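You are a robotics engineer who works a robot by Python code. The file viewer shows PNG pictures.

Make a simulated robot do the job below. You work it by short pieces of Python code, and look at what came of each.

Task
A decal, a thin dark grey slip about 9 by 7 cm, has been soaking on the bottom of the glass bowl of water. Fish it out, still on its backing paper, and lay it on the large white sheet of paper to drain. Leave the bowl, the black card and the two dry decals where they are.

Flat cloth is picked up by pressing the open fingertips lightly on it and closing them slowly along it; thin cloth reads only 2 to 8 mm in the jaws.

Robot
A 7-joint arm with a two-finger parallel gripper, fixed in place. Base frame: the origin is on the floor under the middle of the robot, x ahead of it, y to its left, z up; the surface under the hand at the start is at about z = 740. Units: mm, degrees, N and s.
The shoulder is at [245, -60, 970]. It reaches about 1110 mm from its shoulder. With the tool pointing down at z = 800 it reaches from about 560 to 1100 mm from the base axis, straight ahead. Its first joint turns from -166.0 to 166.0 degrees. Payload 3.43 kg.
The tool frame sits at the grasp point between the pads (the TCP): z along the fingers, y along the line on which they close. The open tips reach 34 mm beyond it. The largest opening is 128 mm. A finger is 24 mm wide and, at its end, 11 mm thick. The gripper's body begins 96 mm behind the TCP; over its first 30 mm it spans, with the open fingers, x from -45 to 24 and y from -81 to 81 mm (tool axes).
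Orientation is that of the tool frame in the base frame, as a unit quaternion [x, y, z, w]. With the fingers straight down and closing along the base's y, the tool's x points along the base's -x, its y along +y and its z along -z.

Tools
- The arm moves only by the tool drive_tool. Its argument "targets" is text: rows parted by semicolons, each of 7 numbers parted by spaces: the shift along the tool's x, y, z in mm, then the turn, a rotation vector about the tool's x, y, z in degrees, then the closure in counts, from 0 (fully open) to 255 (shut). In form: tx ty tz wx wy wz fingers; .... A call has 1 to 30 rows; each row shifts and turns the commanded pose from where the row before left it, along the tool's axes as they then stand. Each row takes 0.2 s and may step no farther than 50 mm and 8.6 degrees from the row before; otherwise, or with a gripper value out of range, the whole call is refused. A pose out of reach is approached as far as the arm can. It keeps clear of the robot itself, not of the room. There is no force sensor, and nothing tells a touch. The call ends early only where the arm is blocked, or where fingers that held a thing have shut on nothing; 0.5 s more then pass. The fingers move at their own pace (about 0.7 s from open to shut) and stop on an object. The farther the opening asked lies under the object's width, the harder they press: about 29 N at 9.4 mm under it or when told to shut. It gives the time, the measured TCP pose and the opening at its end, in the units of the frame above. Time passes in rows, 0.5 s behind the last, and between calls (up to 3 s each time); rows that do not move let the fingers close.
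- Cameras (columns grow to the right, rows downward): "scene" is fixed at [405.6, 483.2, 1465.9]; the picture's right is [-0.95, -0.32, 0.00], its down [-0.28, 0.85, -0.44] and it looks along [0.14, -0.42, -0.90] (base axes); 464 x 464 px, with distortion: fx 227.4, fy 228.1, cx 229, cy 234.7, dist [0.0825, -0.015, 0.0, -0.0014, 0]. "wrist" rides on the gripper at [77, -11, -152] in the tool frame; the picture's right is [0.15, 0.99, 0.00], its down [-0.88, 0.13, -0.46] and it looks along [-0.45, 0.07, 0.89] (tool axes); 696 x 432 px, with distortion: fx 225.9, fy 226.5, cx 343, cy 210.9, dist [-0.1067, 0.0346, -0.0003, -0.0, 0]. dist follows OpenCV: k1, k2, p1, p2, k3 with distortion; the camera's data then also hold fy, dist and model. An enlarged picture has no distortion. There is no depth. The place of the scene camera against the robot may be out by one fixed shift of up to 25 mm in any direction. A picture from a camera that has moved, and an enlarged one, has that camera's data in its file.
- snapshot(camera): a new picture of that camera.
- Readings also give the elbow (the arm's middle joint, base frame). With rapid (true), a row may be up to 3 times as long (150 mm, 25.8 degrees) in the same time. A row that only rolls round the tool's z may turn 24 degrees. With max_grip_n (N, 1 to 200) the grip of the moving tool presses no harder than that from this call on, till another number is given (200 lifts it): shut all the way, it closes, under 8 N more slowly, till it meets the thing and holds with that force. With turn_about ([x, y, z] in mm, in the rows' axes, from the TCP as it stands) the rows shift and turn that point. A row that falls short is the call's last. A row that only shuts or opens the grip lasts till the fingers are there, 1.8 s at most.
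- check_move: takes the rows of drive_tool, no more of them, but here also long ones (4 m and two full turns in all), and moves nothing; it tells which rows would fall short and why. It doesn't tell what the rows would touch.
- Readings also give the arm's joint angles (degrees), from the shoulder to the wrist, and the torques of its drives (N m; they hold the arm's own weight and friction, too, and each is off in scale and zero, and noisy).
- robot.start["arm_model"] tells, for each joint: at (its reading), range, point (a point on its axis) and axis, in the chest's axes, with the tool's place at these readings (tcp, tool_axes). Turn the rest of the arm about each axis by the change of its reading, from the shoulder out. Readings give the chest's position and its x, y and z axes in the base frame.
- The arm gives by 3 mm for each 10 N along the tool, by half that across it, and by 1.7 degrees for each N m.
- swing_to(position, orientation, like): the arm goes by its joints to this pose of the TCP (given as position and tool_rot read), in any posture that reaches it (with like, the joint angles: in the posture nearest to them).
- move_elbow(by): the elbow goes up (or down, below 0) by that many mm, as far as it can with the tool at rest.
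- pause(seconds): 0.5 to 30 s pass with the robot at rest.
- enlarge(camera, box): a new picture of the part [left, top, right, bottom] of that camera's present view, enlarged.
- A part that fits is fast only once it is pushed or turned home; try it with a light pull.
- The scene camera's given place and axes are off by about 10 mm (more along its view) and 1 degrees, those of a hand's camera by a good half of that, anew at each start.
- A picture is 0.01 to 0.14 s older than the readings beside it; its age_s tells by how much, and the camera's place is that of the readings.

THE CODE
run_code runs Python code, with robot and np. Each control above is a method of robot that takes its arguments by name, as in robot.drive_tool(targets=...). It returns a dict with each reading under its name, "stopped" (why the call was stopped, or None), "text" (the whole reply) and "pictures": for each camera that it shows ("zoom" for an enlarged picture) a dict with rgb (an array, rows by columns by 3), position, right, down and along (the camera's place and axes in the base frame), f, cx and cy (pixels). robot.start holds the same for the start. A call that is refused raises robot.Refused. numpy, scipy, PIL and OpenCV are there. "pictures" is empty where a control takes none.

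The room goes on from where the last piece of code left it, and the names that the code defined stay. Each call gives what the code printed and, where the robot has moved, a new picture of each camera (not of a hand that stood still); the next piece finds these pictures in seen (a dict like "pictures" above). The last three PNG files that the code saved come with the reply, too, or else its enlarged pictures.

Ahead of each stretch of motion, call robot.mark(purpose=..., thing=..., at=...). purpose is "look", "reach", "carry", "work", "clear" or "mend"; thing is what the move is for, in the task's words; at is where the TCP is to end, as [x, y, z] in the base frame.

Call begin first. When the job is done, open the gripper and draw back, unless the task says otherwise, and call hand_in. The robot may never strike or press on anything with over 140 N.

Request:
begin()

```text
The code runs in /workdir/runs/start0.
clock: 0.0
position: [587.7, 66.9, 1042.0]
tool_rot: [0.001, 1.0, 0.0, 0.001]
gripper_width: 128.1
joint angles: [-25.0, -9.8, -2.9, 123.7, 1.9, 65.5, 20.5]
joint torques: [-1.23, -4.47, -0.18, -10.34, -0.03, 0.11, 0.07]
elbow: [209.7, -78.4, 1427.4]
chest position: [258.4, -0.4, 966.3]
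chest axes: [[0.9999, -0.0003, -0.0137], [0.0003, 1.0, 0.0], [0.0137, 0.0, 0.9999]]
at 0 s; pictures: scene, wrist
```

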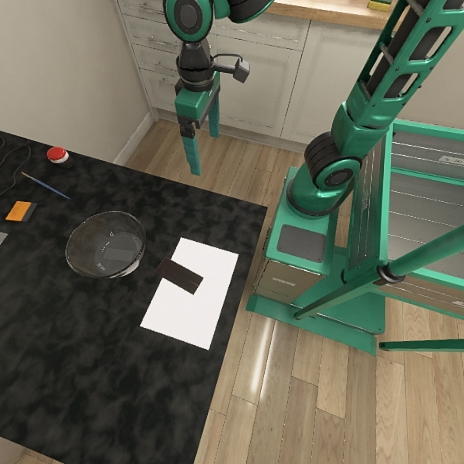

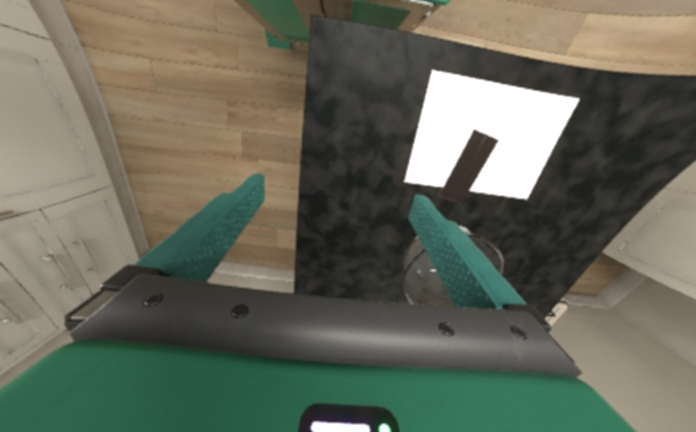

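```python
print(robot.start.keys())
print(robot.start['text'])
print(robot.start['arm_model'])
for k,v in robot.start['pictures'].items():
    print(k,{a:b for a,b in v.items() if a!='rgb'})
z1=robot.enlarge(camera='scene',box=[56,196,156,296])
z2=robot.enlarge(camera='scene',box=[0,130,260,390])
z3=robot.enlarge(camera='wrist',box=[380,190,530,320])
print(z1['text'])
print({a:b for a,b in z1['pictures']['zoom'].items() if a!='rgb'}, z1['pictures']['zoom']['rgb'].shape)
```

```text
dict_keys(['stopped', 'text', 'clock', 'position', 'tool_rot', 'gripper_width', 'joint angles', 'joint torques', 'elbow', 'chest position', 'chest axes', 'pictures', 'arm_model'])
clock: 0.0
position: [587.7, 66.9, 1042.0]
tool_rot: [0.001, 1.0, 0.0, 0.001]
gripper_width: 128.1
joint angles: [-25.0, -9.8, -2.9, 123.7, 1.9, 65.5, 20.5]
joint torques: [-1.23, -4.47, -0.18, -10.34, -0.03, 0.11, 0.07]
elbow: [209.7, -78.4, 1427.4]
chest position: [258.4, -0.4, 966.3]
chest axes: [[0.9999, -0.0003, -0.0137], [0.0003, 1.0, 0.0], [0.0137, 0.0, 0.9999]]
{'at': [-25.02, -9.83, -2.86, 123.67, 1.88, 65.46, 20.5], 'range': [[-164.0, 164.0], [-84.0, 118.0], [-147.0, 147.0], [2.0, 147.0], [-84.0, 84.0], [-115.0, 115.0], [-172.0, 172.0]], 'point': [[-11.2, -60.0, -146.5], [-13.3, -60.0, 3.5], [-36.3, -69.9, 137.9], [-52.2, -77.5, 459.1], [233.4, 39.3, 372.4], [307.9, 66.8, 338.5], [309.7, 66.7, 268.5]], 'axis': [[0.0137, 0.0, -0.9999], [-0.4228, 0.9062, -0.0058], [-0.1682, -0.0722, 0.9831], [-0.3778, 0.9259, 0.0034], [-0.3648, -0.1455, -0.9197], [-0.3496, 0.9368, -0.0095], [0.0266, -0.0003, -0.9996]], 'slides': [False, False, False, False, False, False, False], 'tcp': [314.5, 66.7, 87.6], 'tool_axes': [[-0.9996, 0.0006, -0.0266], [0.0006, 1.0, -0.0003], [0.0266, -0.0003, -0.9996]]}
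scene {'position': array([ 405.6,  483.2, 1465.9]), 'right': array([-0.9485, -0.3168,  0.    ]), 'down': array([-0.284 ,  0.8504, -0.4428]), 'along': array([ 0.1403, -0.42  , -0.8966]), 'f': 227.4, 'cx': 229.0, 'cy': 234.7, 'fy': 228.1, 'dist': array([ 0.0825, -0.015 ,  0.    , -0.0014,  0.    ]), 'model': 'radial', 'age_s': 0.027}
wrist {'position': array([ 511.4,   56. , 1192.7]), 'right': array([-1.457e-01,  9.893e-01,  6.000e-04]), 'down': array([0.8808, 0.1294, 0.4556]), 'along': array([ 0.4506,  0.0668, -0.8902]), 'f': 225.9, 'cx': 343.0, 'cy': 210.9, 'fy': 226.5, 'dist': array([-0.1067,  0.0346, -0.0003, -0.    ,  0.    ]), 'model': 'radial', 'age_s': 0.049}
4.72 times; it has an f, cx and cy of its own
{'position': array([ 405.6,  483.2, 1465.9]), 'right': array([-0.9485, -0.3168,  0.    ]), 'down': array([-0.284 ,  0.8504, -0.4428]), 'along': array([ 0.1403, -0.42  , -0.8966]), 'f': 1072.4, 'cx': 792.7, 'cy': 179.8, 'age_s': 0.027} (464, 464, 3)
at 0 s; pictures: 002_zoom.png, 003_zoom.png, 004_zoom.png
```

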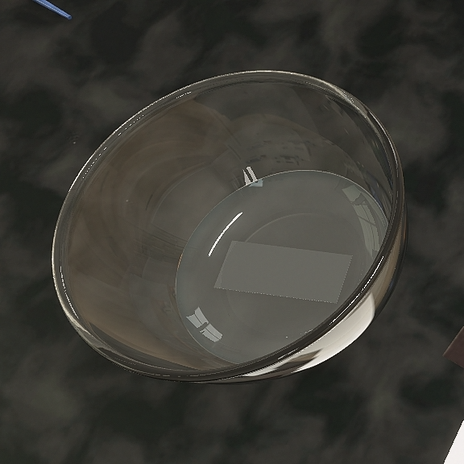

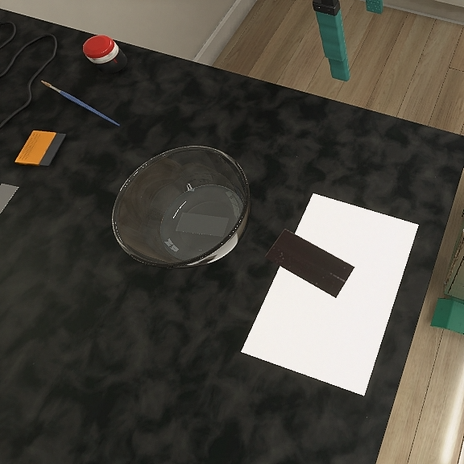

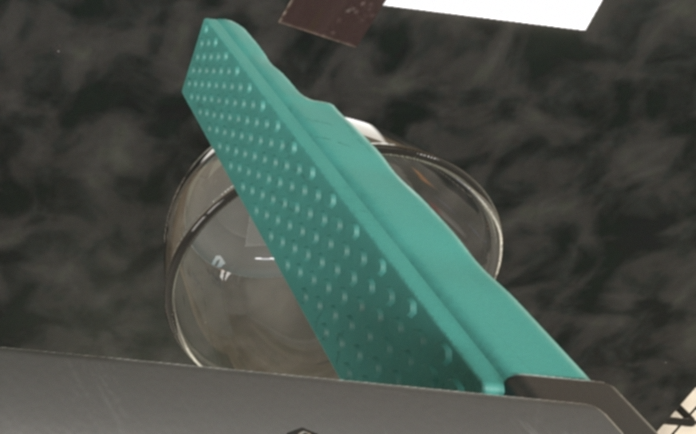

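```python
import cv2
from PIL import Image, ImageDraw
from scipy.spatial.transform import Rotation as Rot
from scipy.optimize import least_squares
np.set_printoptions(precision=2,suppress=True,linewidth=160)
def ray(p,uv):
    u,v=uv
    if 'dist' in p:
        K=np.array([[p['f'],0,p['cx']],[0,p.get('fy',p['f']),p['cy']],[0,0,1.]])
        x,y=cv2.undistortPointsIter(np.array([[[u,v]]],float),K,np.array(p['dist'],float),None,None,(3,100,1e-9))[0,0]
    else:
        x=(u-p['cx'])/p['f']; y=(v-p['cy'])/p.get('fy',p['f'])
    d=x*np.array(p['right'])+y*np.array(p['down'])+np.array(p['along'])
    return np.array(p['position'],float),d/np.linalg.norm(d)
def onz(p,uv,z):
    o,d=ray(p,uv); return o+d*(z-o[2])/d[2]
def proj(p,P):
    P=np.atleast_2d(np.array(P,float))-p['position']
    c=np.stack([P@p['right'],P@p['down'],P@p['along']],1)
    x=c[:,0]/c[:,2]; y=c[:,1]/c[:,2]
    if 'dist' in p:
        k1,k2,p1,p2,k3=p['dist']; r=x*x+y*y; g=1+k1*r+k2*r*r+k3*r**3
        x,y=x*g+2*p1*x*y+p2*(r+2*x*x), y*g+p1*(r+2*y*y)+2*p2*x*y
    return np.stack([x*p['f']+p['cx'],y*p.get('fy',p['f'])+p['cy']],1)
def tri(obs):
    A=np.zeros((3,3));b=np.zeros(3);R=[]
    for p,uv in obs:
        o,d=ray(p,uv);M=np.eye(3)-np.outer(d,d);A+=M;b+=M@o;R.append((M,o))
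    X=np.linalg.solve(A,b)
    return X,[np.linalg.norm(M@(X-o)) for M,o in R]
def save(rgb,name,s=2,gain=1.0):
    a=np.clip(rgb.astype(float)*gain,0,255).astype(np.uint8)
    Image.fromarray(cv2.resize(a,None,fx=s,fy=s,interpolation=cv2.INTER_CUBIC)).save(name)
Z1=z1['pictures']['zoom'];Z2=z2['pictures']['zoom'];Z3=z3['pictures']['zoom']
S0=robot.start['pictures']['scene'];W0=robot.start['pictures']['wrist']
z4=robot.enlarge(camera='wrist',box=[380,55,620,215]);Z4=z4['pictures']['zoom']
z5=robot.enlarge(camera='scene',box=[76,214,153,291]);Z5=z5['pictures']['zoom']
for uv in [(232,240),(351,255),(337,302),(214,288)]: print('decal',onz(Z1,uv,745))
for uv in [(313,193),(419,224),(364,395),(241,352)]: print('sheet',onz(Z2,uv,740))
for uv in [(404,181),(432,70),(579,98),(528,199)]: print('sheet w',onz(W0,uv,740))
for uv in [(284,229),(354,267),(336,297),(265,257)]: print('card',onz(Z2,uv,740))
save(Z5['rgb'],'a.png',2,1.8);save(Z4['rgb'],'b.png',1.5);save(Z1['rgb'],'c.png',2,1.8)
```

```text
decal [890.87 321.55 745.  ]
decal [802.75 304.55 745.  ]
decal [794.56 339.73 745.  ]
decal [883.11 358.18 745.  ]
sheet [676.7  205.74 740.  ]
sheet [463.83 202.07 740.  ]
sheet [459.98 501.36 740.  ]
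sheet [671.57 506.03 740.  ]
sheet w [651.16 208.01 740.  ]
sheet w [440.06 205.61 740.  ]
sheet w [434.57 502.99 740.  ]
sheet w [647.15 512.47 740.  ]
card [697.64 290.6  740.  ]
card [548.78 316.5  740.  ]
card [558.97 375.34 740.  ]
card [706.75 349.97 740.  ]
at 0 s; pictures: a.png, b.png, c.png
```

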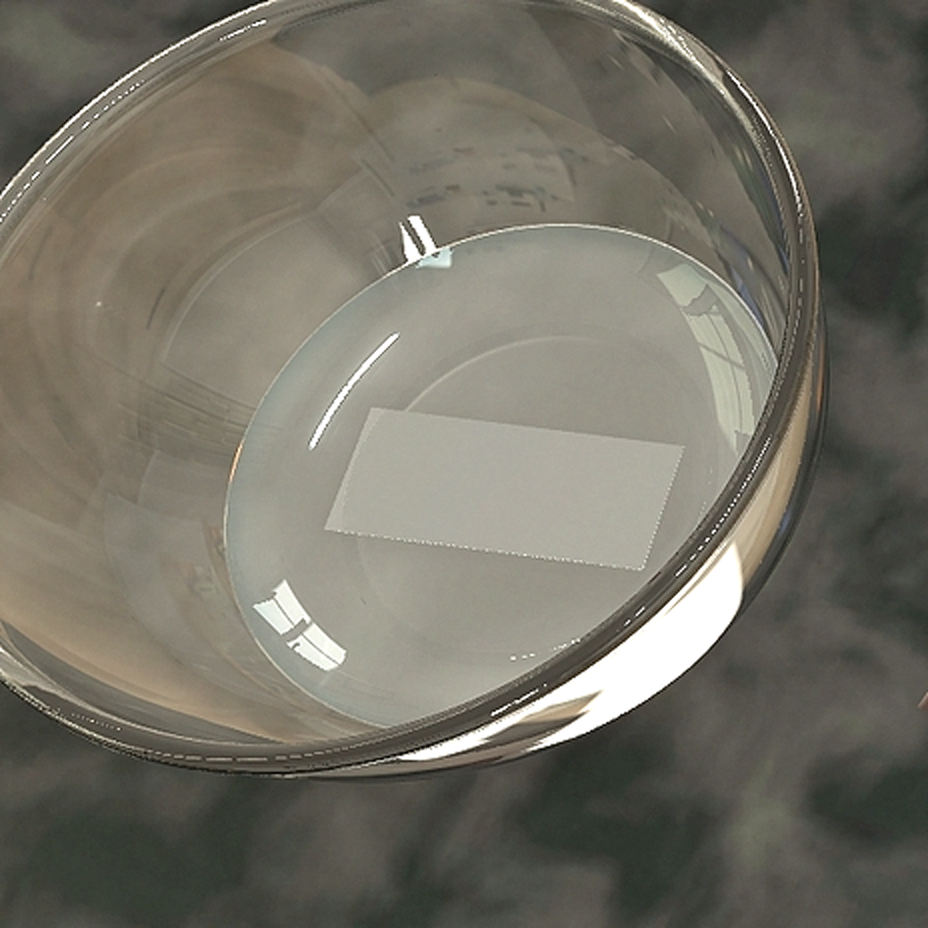

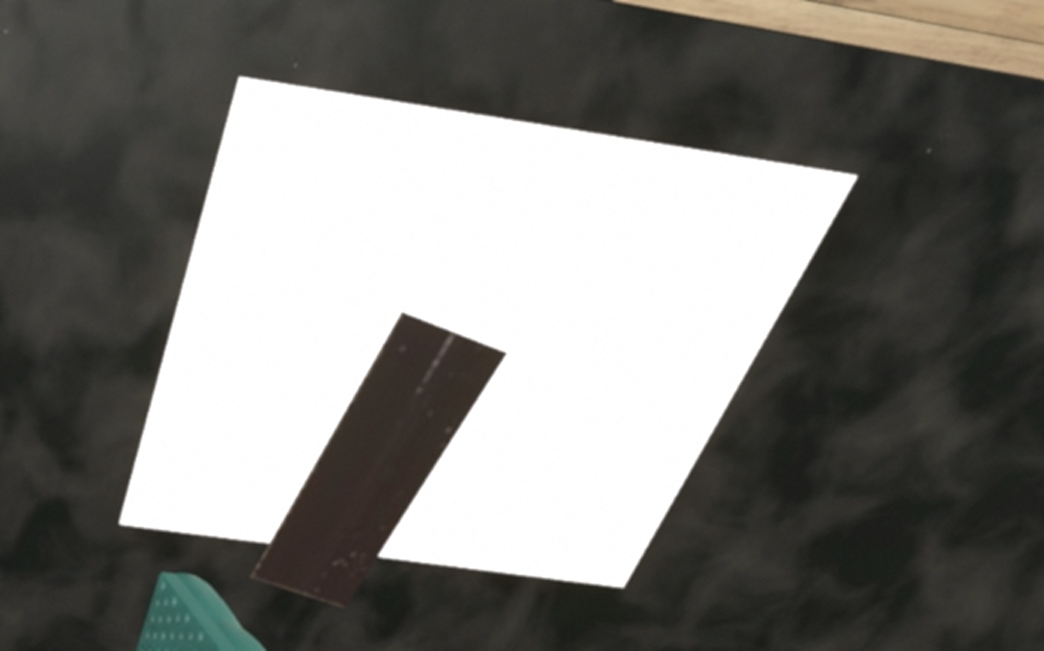

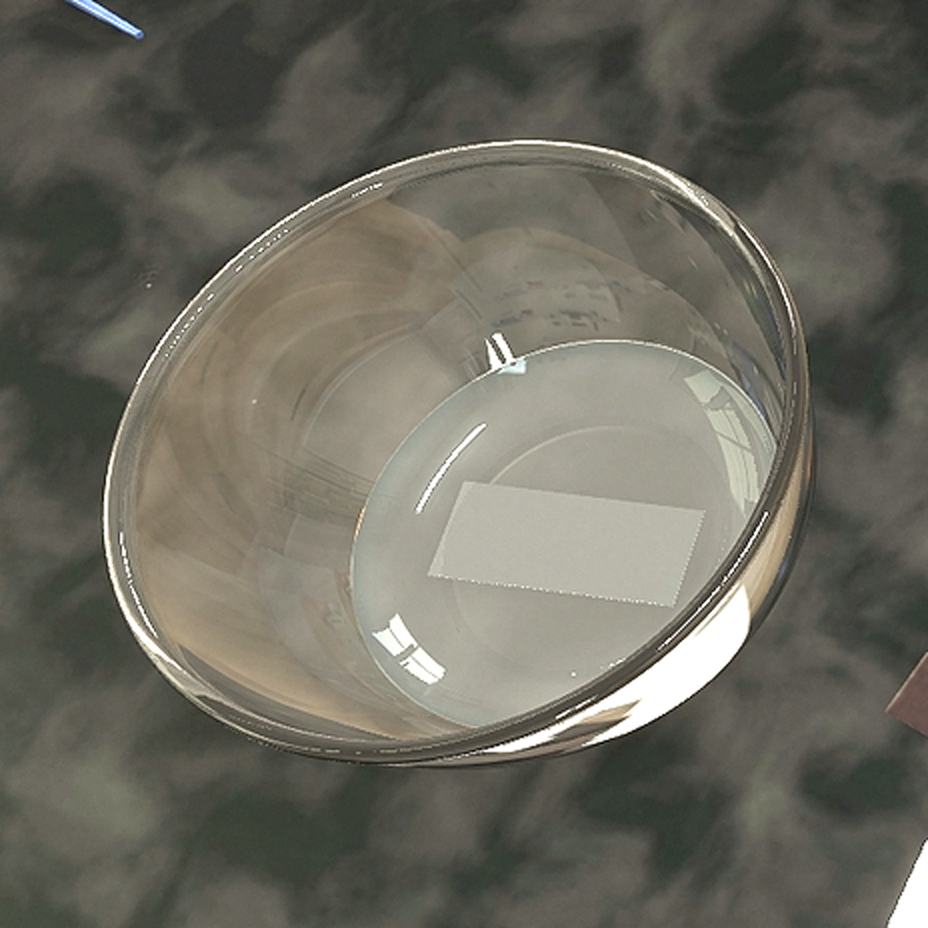

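```python
# rim outer points in Z1 (from the 2x picture)
rim=np.array([(530,140),(400,162),(300,216),(200,303),(135,392),(104,510),(125,610),(190,695),(270,745),(370,763),(650,160),(740,222),(795,310),(808,400),(775,530),(700,630),(600,705),(480,752)])/2
wat=np.array([(600,340),(520,358),(440,405),(375,485),(351,570),(375,655),(440,715),(700,363),(760,425)])/2
def circ(p,pts,z):
    P=np.array([onz(p,q,z) for q in pts])[:,:2]
    r=least_squares(lambda c:np.linalg.norm(P-c[:2],axis=1)-c[2],[*P.mean(0),80]);return r.x,np.std(r.fun)
for z in [800,820,830,840,850,860]: print('rim',z,circ(Z1,rim,z))
for z in [745,750,760,770,780]: print('wat',z,circ(Z1,wat,z))
rw=[(230,186),(190,225),(167,280),(172,325),(190,360),(380,142),(440,153),(485,190),(503,240),(497,275)]
for z in [800,820,830,840,850,860]: print('rim w',z,circ(Z3,rw,z))
print(onz(Z3,(246,246),745))
a=robot.enlarge(camera='scene',box=[0,190,77,267])['pictures']['zoom']
b=robot.enlarge(camera='scene',box=[150,80,250,180])['pictures']['zoom'];Zg=b
c=robot.enlarge(camera='wrist',box=[395,215,511,287])['pictures']['zoom']
save(a['rgb'],'a.png',2,1.5);save(b['rgb'],'b.png',2);save(c['rgb'],'c.png',1.5,1.5)
```

```text
rim 800 (array([863.49, 318.07, 116.07]), np.float64(1.05126750580305))
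rim 820 (array([849.73, 323.03, 112.58]), np.float64(1.0196931701429535))
rim 830 (array([842.86, 325.51, 110.84]), np.float64(1.0039060023129176))
rim 840 (array([835.98, 327.98, 109.09]), np.float64(0.9881188344828439))
rim 850 (array([829.11, 330.46, 107.35]), np.float64(0.9723316666528016))
rim 860 (array([822.23, 332.94, 105.61]), np.float64(0.9565444988227555))
wat 745 (array([845.88, 325.99,  75.22]), np.float64(0.3376587943994781))
wat 750 (array([842.83, 327.08,  74.7 ]), np.float64(0.3353168690672528))
wat 760 (array([836.72, 329.26,  73.66]), np.float64(0.3306330184028079))
wat 770 (array([830.61, 331.44,  72.61]), np.float64(0.32594916773837446))
wat 780 (array([824.5 , 333.62,  71.57]), np.float64(0.3212653170739344))
rim w 800 (array([847.47, 371.42, 122.65]), np.float64(1.2775846097392023))
rim w 820 (array([830.36, 355.36, 116.4 ]), np.float64(1.2125179120188565))
rim w 830 (array([821.8 , 347.33, 113.28]), np.float64(1.1799845631587045))
rim w 840 (array([813.24, 339.29, 110.16]), np.float64(1.1474512142985003))
rim w 850 (array([804.68, 331.26, 107.03]), np.float64(1.1149178654383283))
rim w 860 (array([796.13, 323.23, 103.91]), np.float64(1.082384516578123))
[868.29 333.29 745.  ]
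at 0 s; pictures: a.png, b.png, c.png
```

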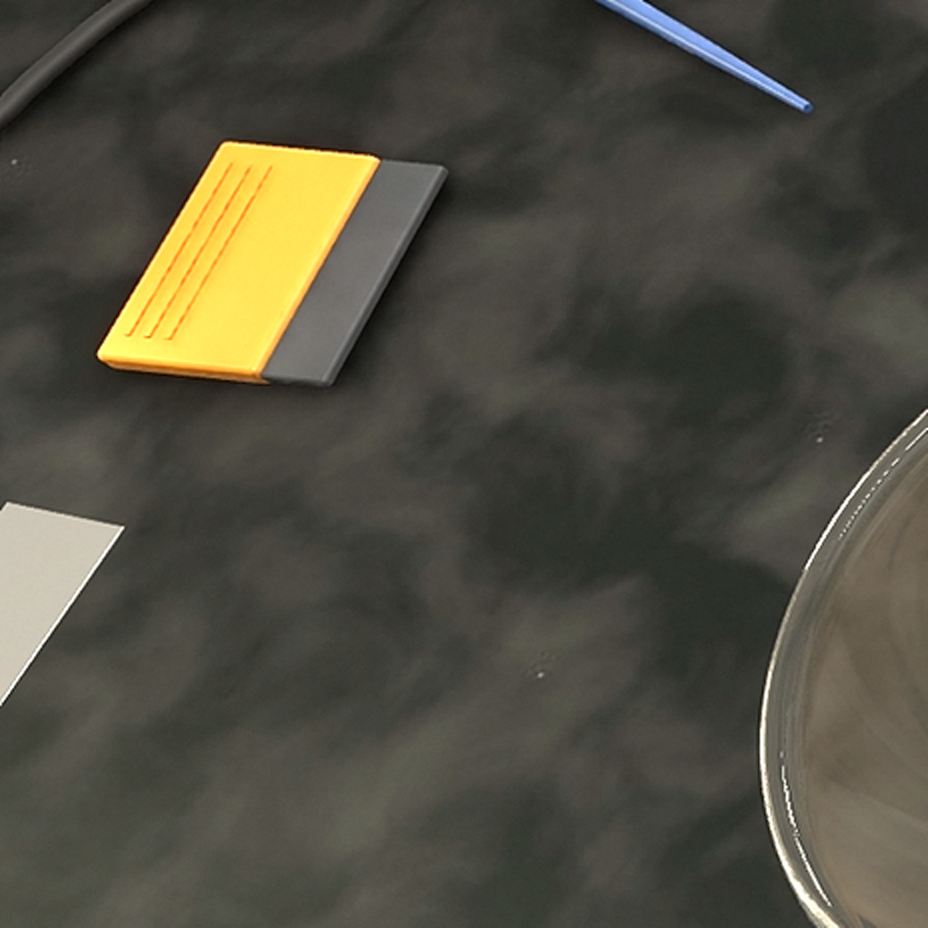

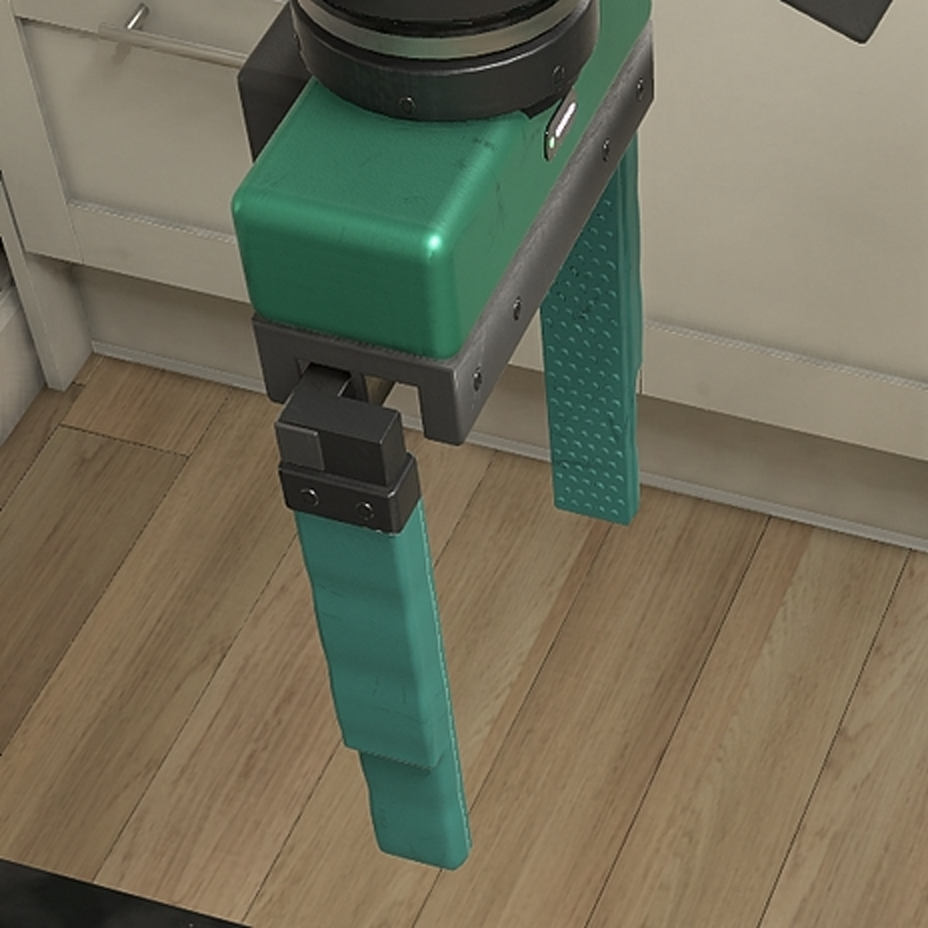

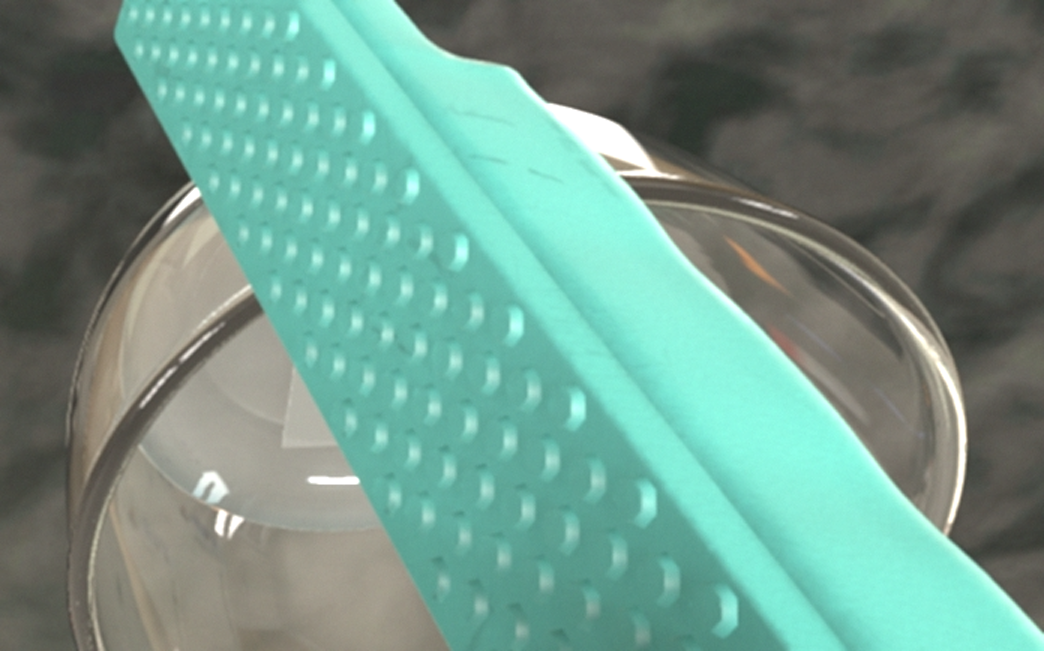

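```python
def Rdown(yaw):  # tool y along the base yaw (deg), fingers straight down
    a=np.radians(yaw); y=np.array([np.cos(a),np.sin(a),0]); z=np.array([0,0,-1.]); return Rot.from_matrix(np.stack([np.cross(y,z),y,z],1))
def cnt(w): return float(np.clip(255*(1-w/128.),0,255))
cmd={'p':np.array(robot.start['position'],float),'R':Rot.from_quat(robot.start['tool_rot']),'g':0.}
def rows_for(poses):
    p,R=cmd['p'].copy(),cmd['R'];out=[]
    for q,Q,g in poses:
        t=R.inv().apply(np.array(q)-p);w=(R.inv()*Q).as_rotvec(degrees=True)
        assert np.linalg.norm(t)<=49.9 and np.linalg.norm(w)<=8.55,(t,w)
        out.append(' '.join('%.3f'%v for v in [*t,*w])+' %d'%round(g));p,R=np.array(q,float),Q
    return '; '.join(out)
def prof(n,ramp=0.3):
    t=(np.arange(n)+.5)/n;v=np.minimum(1,np.minimum(t,1-t)/ramp);return np.cumsum(v)/v.sum()
def line(p,R=None,g=None,n=10,via=None,ramp=0.3):
    R=cmd['R'] if R is None else R; g=cmd['g'] if g is None else g
    C=[cmd['p']]+[np.array(v,float) for v in (via or [])]+[np.array(p,float)]
    w=(cmd['R'].inv()*R).as_rotvec();out=[]
    for s in prof(n,ramp):
        c=list(C)
        while len(c)>1:c=[(1-s)*a+s*b for a,b in zip(c,c[1:])]
        out.append((c[0],cmd['R']*Rot.from_rotvec(w*s),cmd['g']+(g-cmd['g'])*s))
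    return out
log=[]
def go(poses,**kw):
    r=robot.drive_tool(targets=rows_for(poses),**kw)
    cmd['p'],cmd['R'],cmd['g']=np.array(poses[-1][0],float),poses[-1][1],poses[-1][2]
    log.append((dict(cmd),r));print(r['text']);print('cmd',cmd['p'],'err',np.array(r['position'])-cmd['p'],'rot err',(Rot.from_quat(r['tool_rot'])*cmd['R'].inv()).as_rotvec(degrees=True))
    return r
P=line([812,334,905],Rdown(11.4),cnt(54),n=14,via=[[730,236,1010]])
print(robot.check_move(targets=rows_for(P)+'; 0 0 125 0 0 0 147; 0 0 -125 0 0 0 147; 159 -230 0 0 0 0 147; 0 0 130 0 0 0 147')['text'])
```

```text
every row is in reach
at 0 s; pictures: scene, wrist
```

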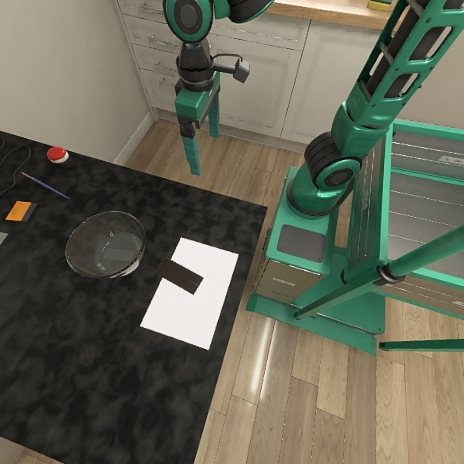

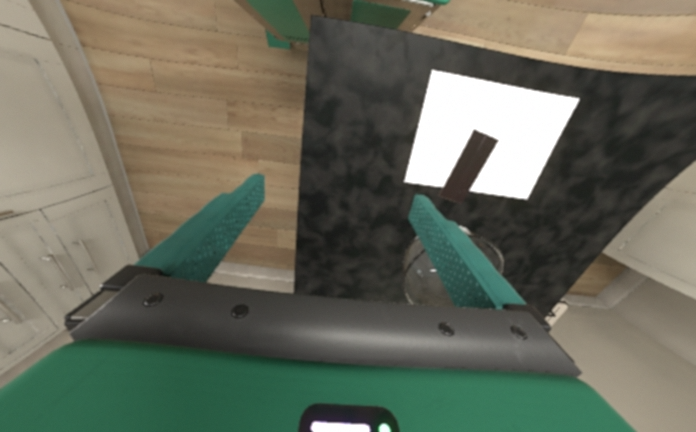

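```python
P=line([812,334,905],Rdown(11.4),cnt(54),n=15,via=[[745,254,1020]])
robot.mark(purpose='reach',thing='decal in the bowl of water',at=[812,334,905])
r1=go(P)
W1=r1['pictures']['wrist'];S1=r1['pictures']['scene']
print(proj(W1,[[813,335,750]]))
```

```text
clock: 4.2
position: [810.9, 333.8, 905.5]
tool_rot: [0.632, 0.775, -0.002, -0.001]
gripper_width: 54.0
joint angles: [-30.1, 36.3, 11.8, 81.1, 15.9, 61.9, 104.1]
joint torques: [-1.69, -20.33, 1.28, -9.66, 0.07, 0.08, 0.07]
elbow: [503.1, 97.4, 1313.8]
joints allow a turn about the tool's z of: [110.0, -330.0]
chest position: [258.4, -0.3, 966.2]
chest axes: [[0.9999, -0.0002, -0.0138], [0.0002, 1.0, 0.0], [0.0138, 0.0, 0.9999]]
cmd [812. 334. 905.] err [-1.1 -0.2  0.5] rot err [-0.1   0.23  0.21]
Traceback (most recent call last):
  File "code5", line 5, in <module>
    W1=r1['pictures']['wrist'];S1=r1['pictures']['scene']
       ~~~~~~~~~~~~~~^^^^^^^^^
KeyError: 'wrist'
at 4 s; pictures: scene, wrist
```

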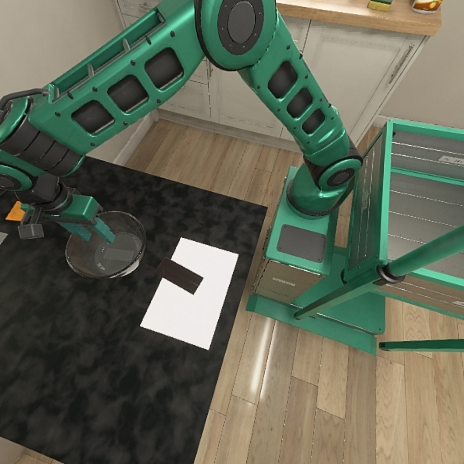

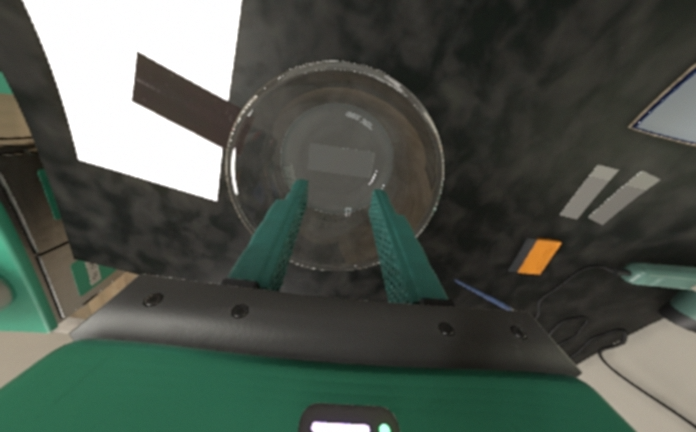

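```python
W1=seen['wrist'];S1=seen['scene']
def zoom(cam,box): return robot.enlarge(camera=cam,box=box)['pictures']['zoom']
A1=zoom('wrist',[282,128,398,200]);B1=zoom('wrist',[160,50,530,280]);C1=zoom('wrist',[545,150,675,231]);D1=zoom('scene',[60,195,150,285])
save(A1['rgb'],'a.png',2,1.8);save(B1['rgb'],'b.png',2,1.5);save(C1['rgb'],'c.png',2,1.2)
```

```text
at 4 s; pictures: a.png, b.png, c.png
```

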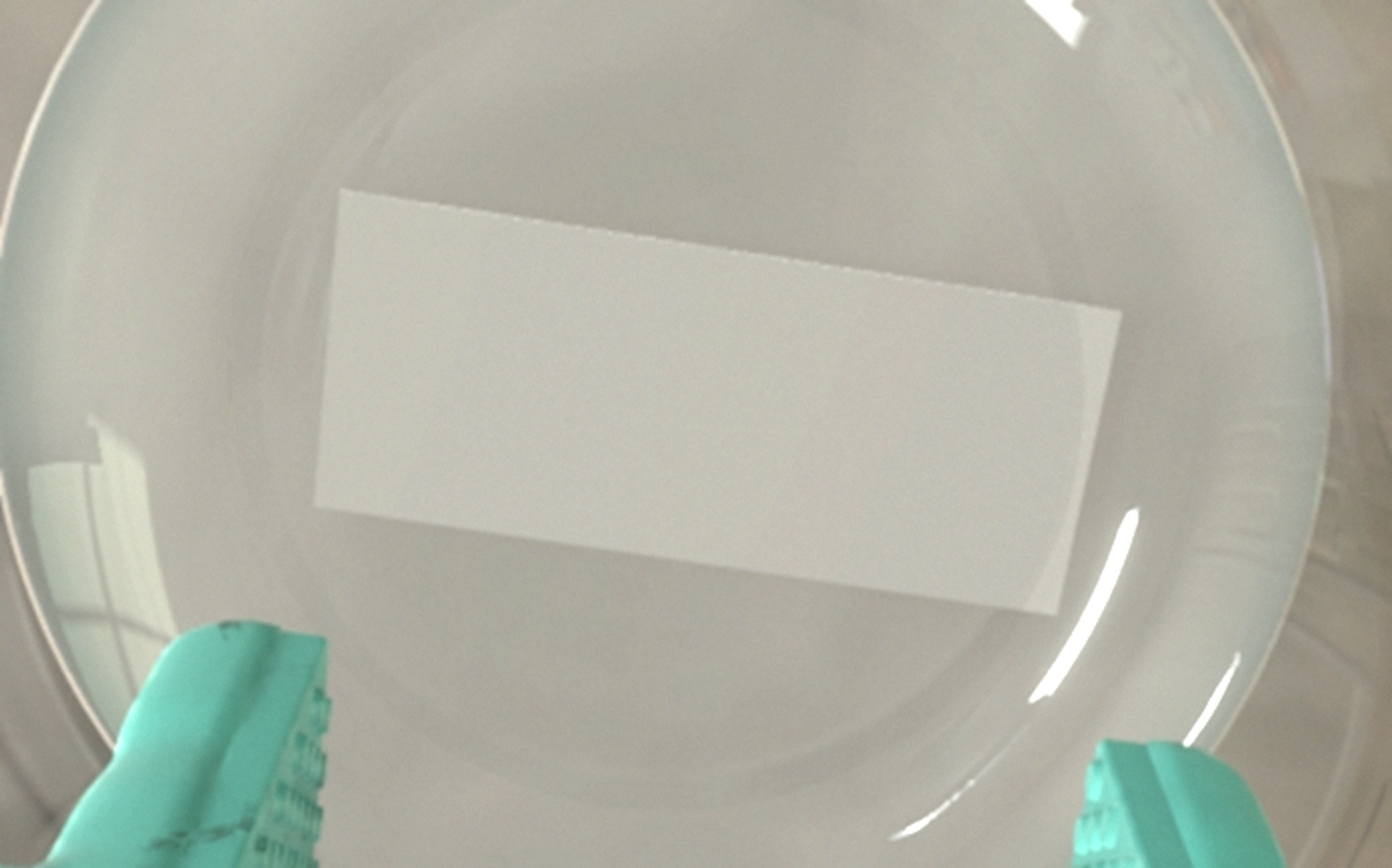

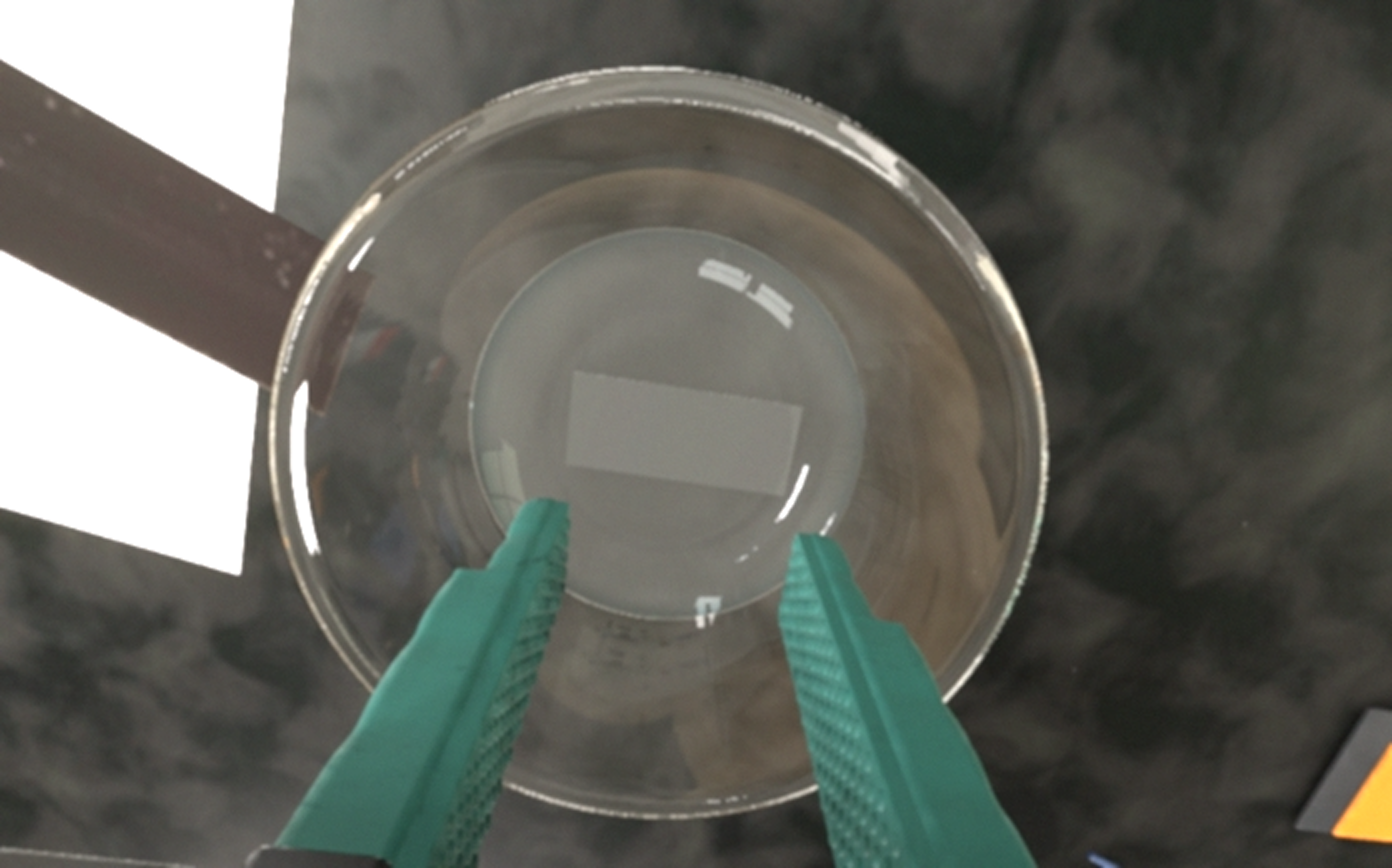

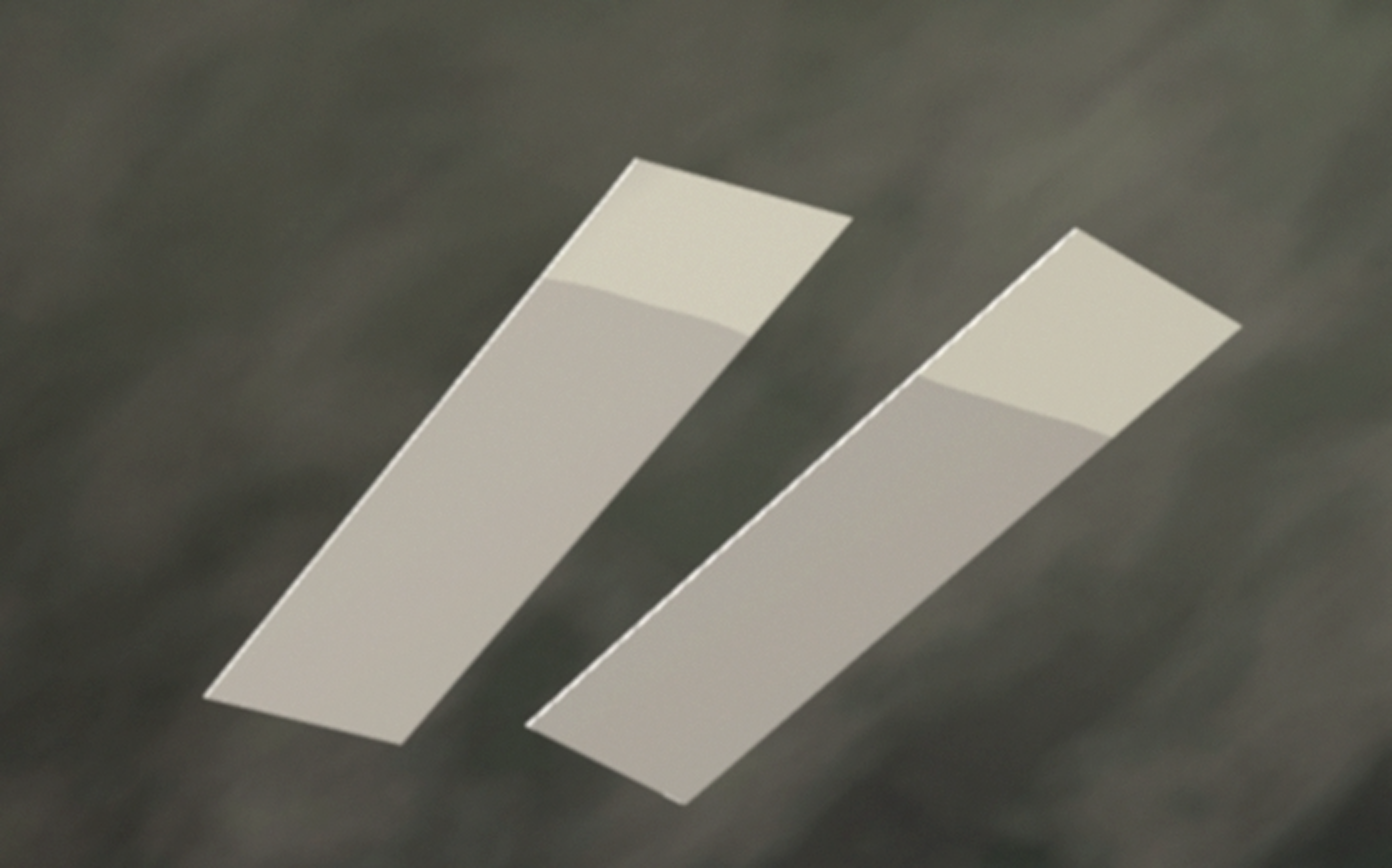

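```python
dec1=np.array([(1122,311),(340,188),(314,506),(1057,614)])/2-.25
for z in [742,746,750,754]:
    Q=np.array([onz(A1,q,z) for q in dec1]);print(z,Q.mean(0),np.linalg.norm(Q-np.roll(Q,1,0),axis=1))
dry=np.array([(635,157),(853,217),(402,745),(203,696)])/2-.25
Q=np.array([onz(C1,q,740) for q in dry]);print(Q,np.linalg.norm(Q-np.roll(Q,1,0),axis=1))
E1=zoom('wrist',[50,40,330,214]);F1=zoom('scene',[130,230,255,355]);G1=zoom('wrist',[440,230,570,311])
save(E1['rgb'],'a.png',2);save(F1['rgb'],'b.png',2);save(D1['rgb'],'c.png',2,1.5)
```

```text
742 [810.05 329.05 742.  ] [37.86 92.43 38.21 92.53]
746 [809.73 330.05 746.  ] [37.38 91.26 37.73 91.36]
750 [809.41 331.06 750.  ] [36.9  90.09 37.24 90.19]
754 [809.09 332.07 754.  ] [36.42 88.92 36.76 89.02]
[[1182.61  464.21  740.  ]
 [1219.95  468.4   740.  ]
 [1231.13  378.64  740.  ]
 [1193.49  374.64  740.  ]] [90.22 37.57 90.45 37.84]
at 4 s; pictures: a.png, b.png, c.png
```

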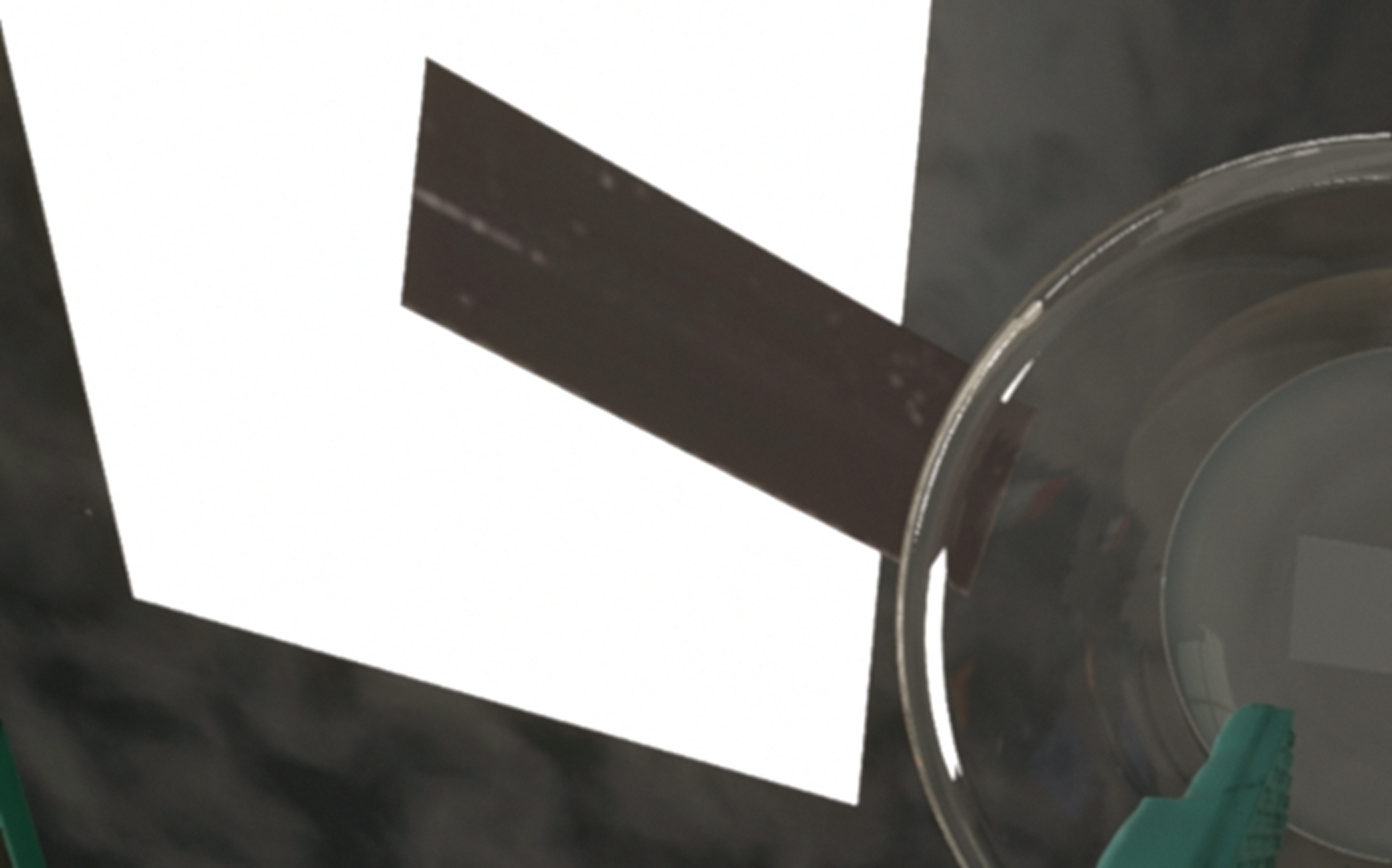

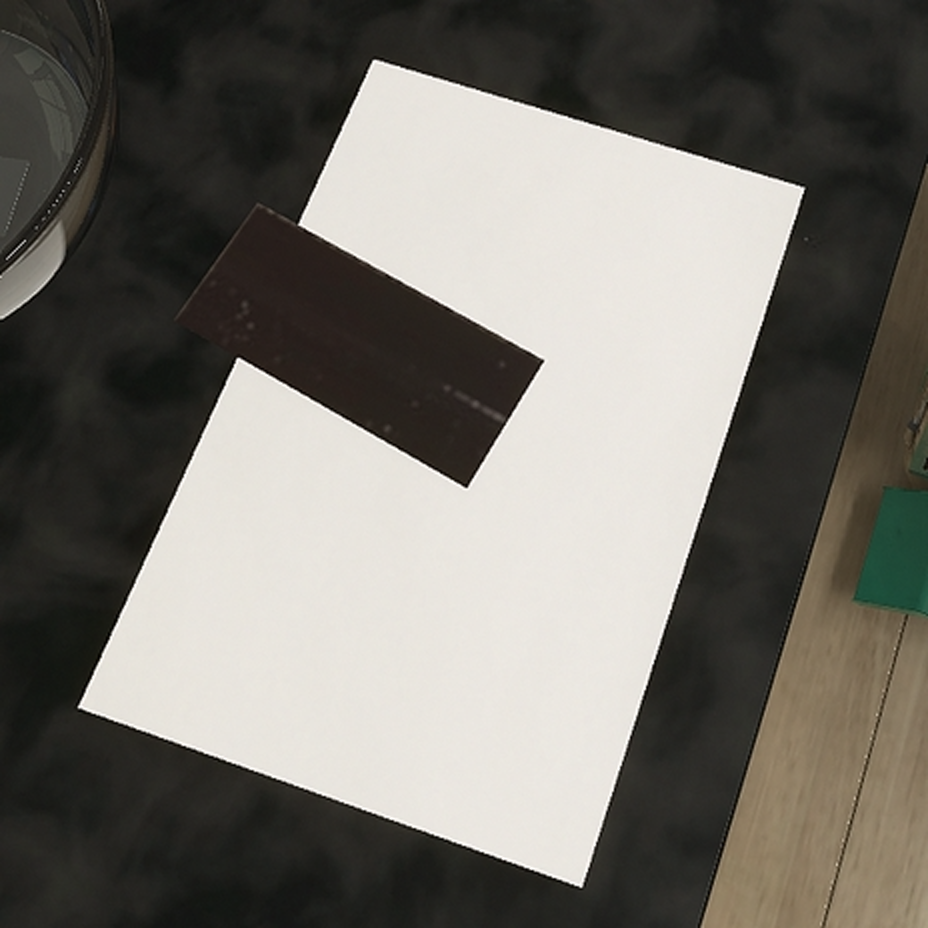

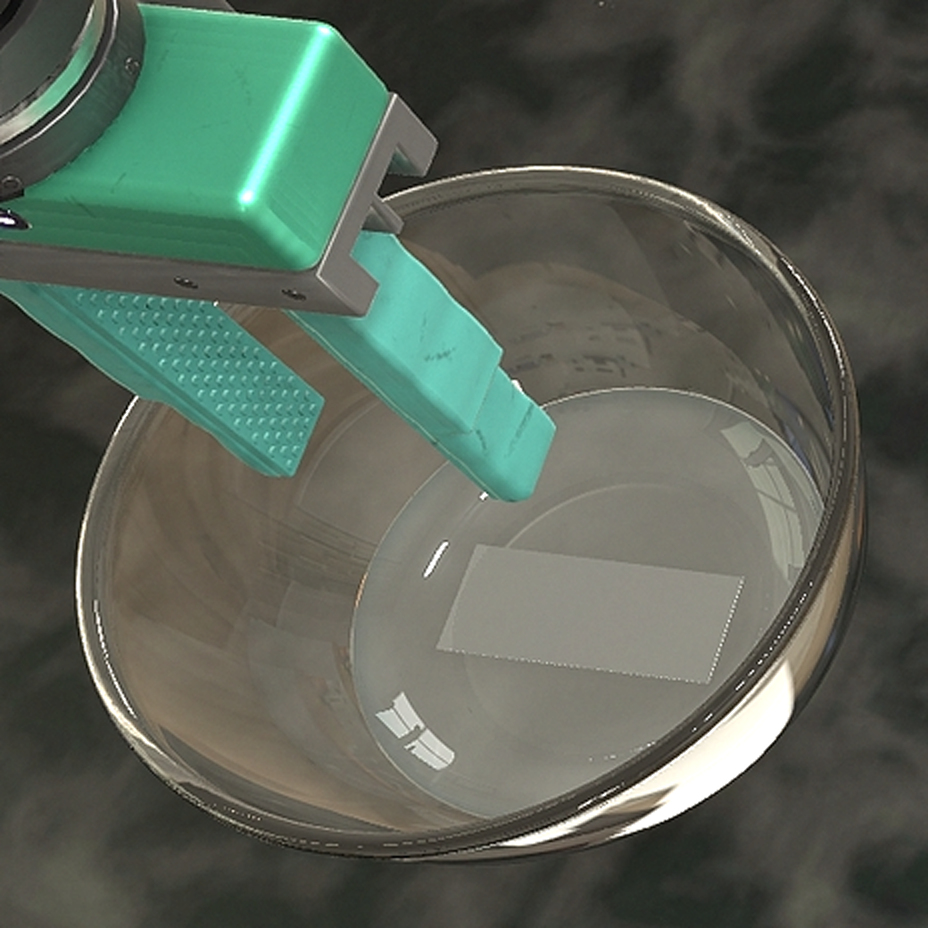

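```python
def px(uv,s): return (np.array(uv,float)+.5)/s-.5
r0=robot.start
def T(r): return np.array(r['position'],float),Rot.from_quat(r['tool_rot'])
def adj(p,kind,r,x):
    q={k:v for k,v in p.items() if k!='rgb'}
    if kind=='s': dt=x[0:3];dR=Rot.from_rotvec(x[3:6],degrees=True)
    else:
        _,R=T(r);dt=R.apply(x[6:9]);dR=Rot.from_rotvec(R.apply(x[9:12]),degrees=True)
    q['position']=p['position']+dt
    for k in ['right','down','along']: q[k]=dR.apply(p[k])
    return q
OBS=[] # name,pic,kind,reading,uv
def add(p,kind,r,s,d):
    for n,uv in d.items(): OBS.append((n,p,kind,r,px(uv,s)))
add(F1,'s',None,2,{'s1':(373,59),'s2':(805,188),'s3':(583,887),'s4':(78,707),'c2':(544,360),'c3':(467,488),'c1':(258,204),'c4':(175,320)})
add(Z4,'w',r0,1.5,{'s1':(119,524),'s2':(239,76),'s3':(858,176),'s4':(624,587),'c2':(402,312),'c3':(506,353),'c1':(250,576),'c4':(343,607)})
add(E1,'w',r1,2,{'s1':(858,805),'s2':(134,597),'c2':(401,304),'c3':(426,57)})
add(Z5,'s',None,2,{'d1':(371,407),'d2':(684,447),'d3':(644,569),'d4':(324,529)})
add(A1,'w',r1,2,{'d1':(1057,614),'d2':(314,506),'d3':(340,188),'d4':(1122,311)})
add(c,'w',r0,1.5,{'d1':(282,446)})
add(a,'s',None,2,{'y1':(124,526),'y2':(7,502)})
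add(C1,'w',r1,2,{'y1':(203,696),'y2':(402,745),'y3':(853,217),'y4':(635,157)})
FING=[(A1,'w',r1,(12,-1),px((326,638),2)),(A1,'w',r1,(12,1),px((1099,741),2)),(D1,'s',r1,(12,1),px((294,475),2)),(D1,'s',r1,(-12,1),px((323,403),2)),(Zg,'s',r0,(12,-1),px((630,524),2)),(Zg,'s',r0,(-12,-1),px((555,510),2)),(Z3,'w',r0,(12,1),(205,18)),(Z3,'w',r0,(-12,1),(182,93))]
def solve(show=True):
    names=sorted({o[0] for o in OBS})
    def pts(x):
        zt,zd=x[12],x[13];return {n:np.array([x[14+2*i],x[15+2*i],{'s':zt+.2,'c':zt+1,'y':zt+.5,'d':zd}[n[0]]]) for i,n in enumerate(names)}
    def res(x):
        Pn=pts(x);R=[]
        for n,p,k,r,uv in OBS: R+=list((proj(adj(p,k,r,x),Pn[n])[0]-uv)/p['f']*226/0.3)
        for p,k,r,(fx,sg),uv in FING:
            t,Q=T(r);R+=list((proj(adj(p,k,r,x),t+Q.apply([fx,sg*r['gripper_width']/2,34]))[0]-uv)/p['f']*226/0.7)
        R+=list(x[0:3]/15)+list(x[3:6]/1)+list(x[6:9]/4)+list(x[9:12]/.6)
        return np.array(R)
    x0=[0]*12+[740,748]
    for n in names:
        o=[o for o in OBS if o[0]==n][-1];x0+=list(onz(o[1],o[4],742)[:2])
    s=least_squares(res,np.array(x0,float));sd=np.sqrt(np.diag(np.linalg.inv(s.jac.T@s.jac)))
    Pn=pts(s.x)
    if show:
        print(s.x[:14],'\n',sd[:14],'\nrms',np.sqrt(np.mean(s.fun**2)));print(s.fun);print(Pn)
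        for k in 'scdy': print(k,[round(np.linalg.norm(Pn[k+str(i+1)]-Pn[k+str((i+1)%4+1)]),1) for i in range(4)],np.mean([Pn[k+str(i+1)] for i in range(4)],0))
    return s.x,Pn
X,PN=solve()
rimB=[px(q,2) for q in [(660,66),(480,105),(330,245),(270,420),(300,575),(372,690),(510,790),(670,818),(810,793),(950,700),(1048,460),(990,250),(850,115)]]
watB=[px(q,2) for q in [(660,227),(540,272),(470,420),(497,520),(600,610),(680,620),(835,525),(865,420),(820,300)]]
for z in [835,840,845,850]: print(z,circ(adj(B1,'w',r1,X),rimB,z)[0],circ(adj(Z1,'s',None,X),rim,z)[0])
for z in [755,760,765,770]: print(z,circ(adj(B1,'w',r1,X),watB,z)[0],circ(adj(Z1,'s',None,X),wat,z)[0])
```

```text
[-14.75   2.46  -5.08   0.03   0.57  -0.34  -0.33   2.01   8.34  -0.2    0.21   0.33 738.82 750.33] 
 [2.2  4.98 2.6  0.38 0.15 0.14 0.66 0.49 1.06 0.06 0.13 0.11 0.95 1.4 ] 
rms 0.44243235556474153
[ 0.16  0.02 -0.16 -0.21 -0.74  0.09  0.38  0.8  -0.38  0.31 -0.15 -0.46  0.45 -0.32  0.47 -0.48 -0.68  0.21 -0.15 -0.3  -0.16 -0.45 -0.52  0.18  0.31  0.21
  0.47 -0.04  0.27  0.32  0.4   0.38 -0.04 -0.56  0.23 -0.28 -0.27  0.37  0.01  0.1   0.35  0.26 -0.36 -0.29 -0.59  0.24  0.41  0.16  0.12 -0.08 -0.15 -0.08
 -0.24  0.14  0.16  0.04 -0.25  0.06  0.07  0.27 -0.29 -0.18  0.03  0.12 -0.13 -0.1   0.    0.    0.    0.    1.4   0.66 -1.06  0.01  0.13  0.47  0.65 -0.5
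  0.23  0.12  0.07 -0.59  0.42 -0.81 -0.04 -0.1  -0.98  0.16 -0.34  0.03  0.57 -0.34 -0.08  0.5   2.09 -0.33  0.35  0.55]
{'c1': array([670.12, 292.14, 739.82]), 'c2': array([523.96, 319.48, 739.82]), 'c3': array([534.97, 379.46, 739.82]), 'c4': array([681.43, 352.03, 739.82]), 'd1': array([857.53, 325.25, 750.33]), 'd2': array([771.47, 308.55, 750.33]), 'd3': array([764.59, 343.91, 750.33]), 'd4': array([850.68, 360.36, 750.33]), 's1': array([650.47, 209.95, 739.02]), 's2': array([440.69, 207.86, 739.02]), 's3': array([437.89, 504.52, 739.02]), 's4': array([647.34, 506.95, 739.02]), 'y1': array([1187.51,  374.38,  739.32]), 'y2': array([1224.36,  378.14,  739.32]), 'y3': array([1214.51,  466.12,  739.32]), 'y4': array([1177.74,  462.21,  739.32])}
s [np.float64(209.8), np.float64(296.7), np.float64(209.5), np.float64(297.0)] [544.1  357.32 739.02]
c [np.float64(148.7), np.float64(61.0), np.float64(149.0), np.float64(60.9)] [602.62 335.78 739.82]
d [np.float64(87.7), np.float64(36.0), np.float64(87.7), np.float64(35.8)] [811.07 334.52 750.33]
y [np.float64(37.0), np.float64(88.5), np.float64(37.0), np.float64(88.4)] [1201.03  420.21  739.32]
835 [807.52 328.29 111.32] [810.91 329.33 107.96]
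840 [807.03 330.16 108.73] [807.56 330.57 107.1 ]
845 [806.55 332.03 106.13] [804.2  331.82 106.23]
850 [806.06 333.9  103.54] [800.84 333.07 105.37]
755 [806.53 329.93  75.23] [811.02 330.56  73.14]
760 [806.19 331.26  73.95] [808.05 331.66  72.63]
765 [805.85 332.6   72.68] [805.07 332.76  72.11]
770 [805.52 333.93  71.4 ] [802.09 333.86  71.59]
at 4 s; pictures: none, as the robot has not moved
```

```python
robot.mark(purpose='reach',thing='decal in the bowl of water',at=[811,334.3,789])
r2=go(line([811.3,334.4,789],Rdown(10.9),n=9,ramp=0.4))
A2=zoom('wrist',[262,160,422,260]);D2=zoom('scene',[76,214,153,291])
save(A2['rgb'],'a.png',2,1.6);save(D2['rgb'],'b.png',2,1.5)
```

```text
clock: 6.5
position: [810.2, 335.8, 788.2]
tool_rot: [0.636, 0.772, -0.004, 0.0]
gripper_width: 54.0
joint angles: [-29.6, 43.5, 12.0, 86.3, 13.6, 49.8, 106.9]
joint torques: [-1.12, -21.78, 2.25, -8.67, -0.08, 0.03, 0.06]
elbow: [538.0, 115.1, 1272.6]
joints allow a turn about the tool's z of: [100.0, -330.0]
chest position: [258.5, -0.3, 966.2]
chest axes: [[0.9999, -0.0002, -0.0138], [0.0002, 1.0, 0.0], [0.0138, 0.0, 0.9999]]
cmd [811.3 334.4 789. ] err [-1.1  1.4 -0.8] rot err [-0.35  0.29  0.13]
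at 6 s; pictures: scene, wrist, a.png, b.png
```

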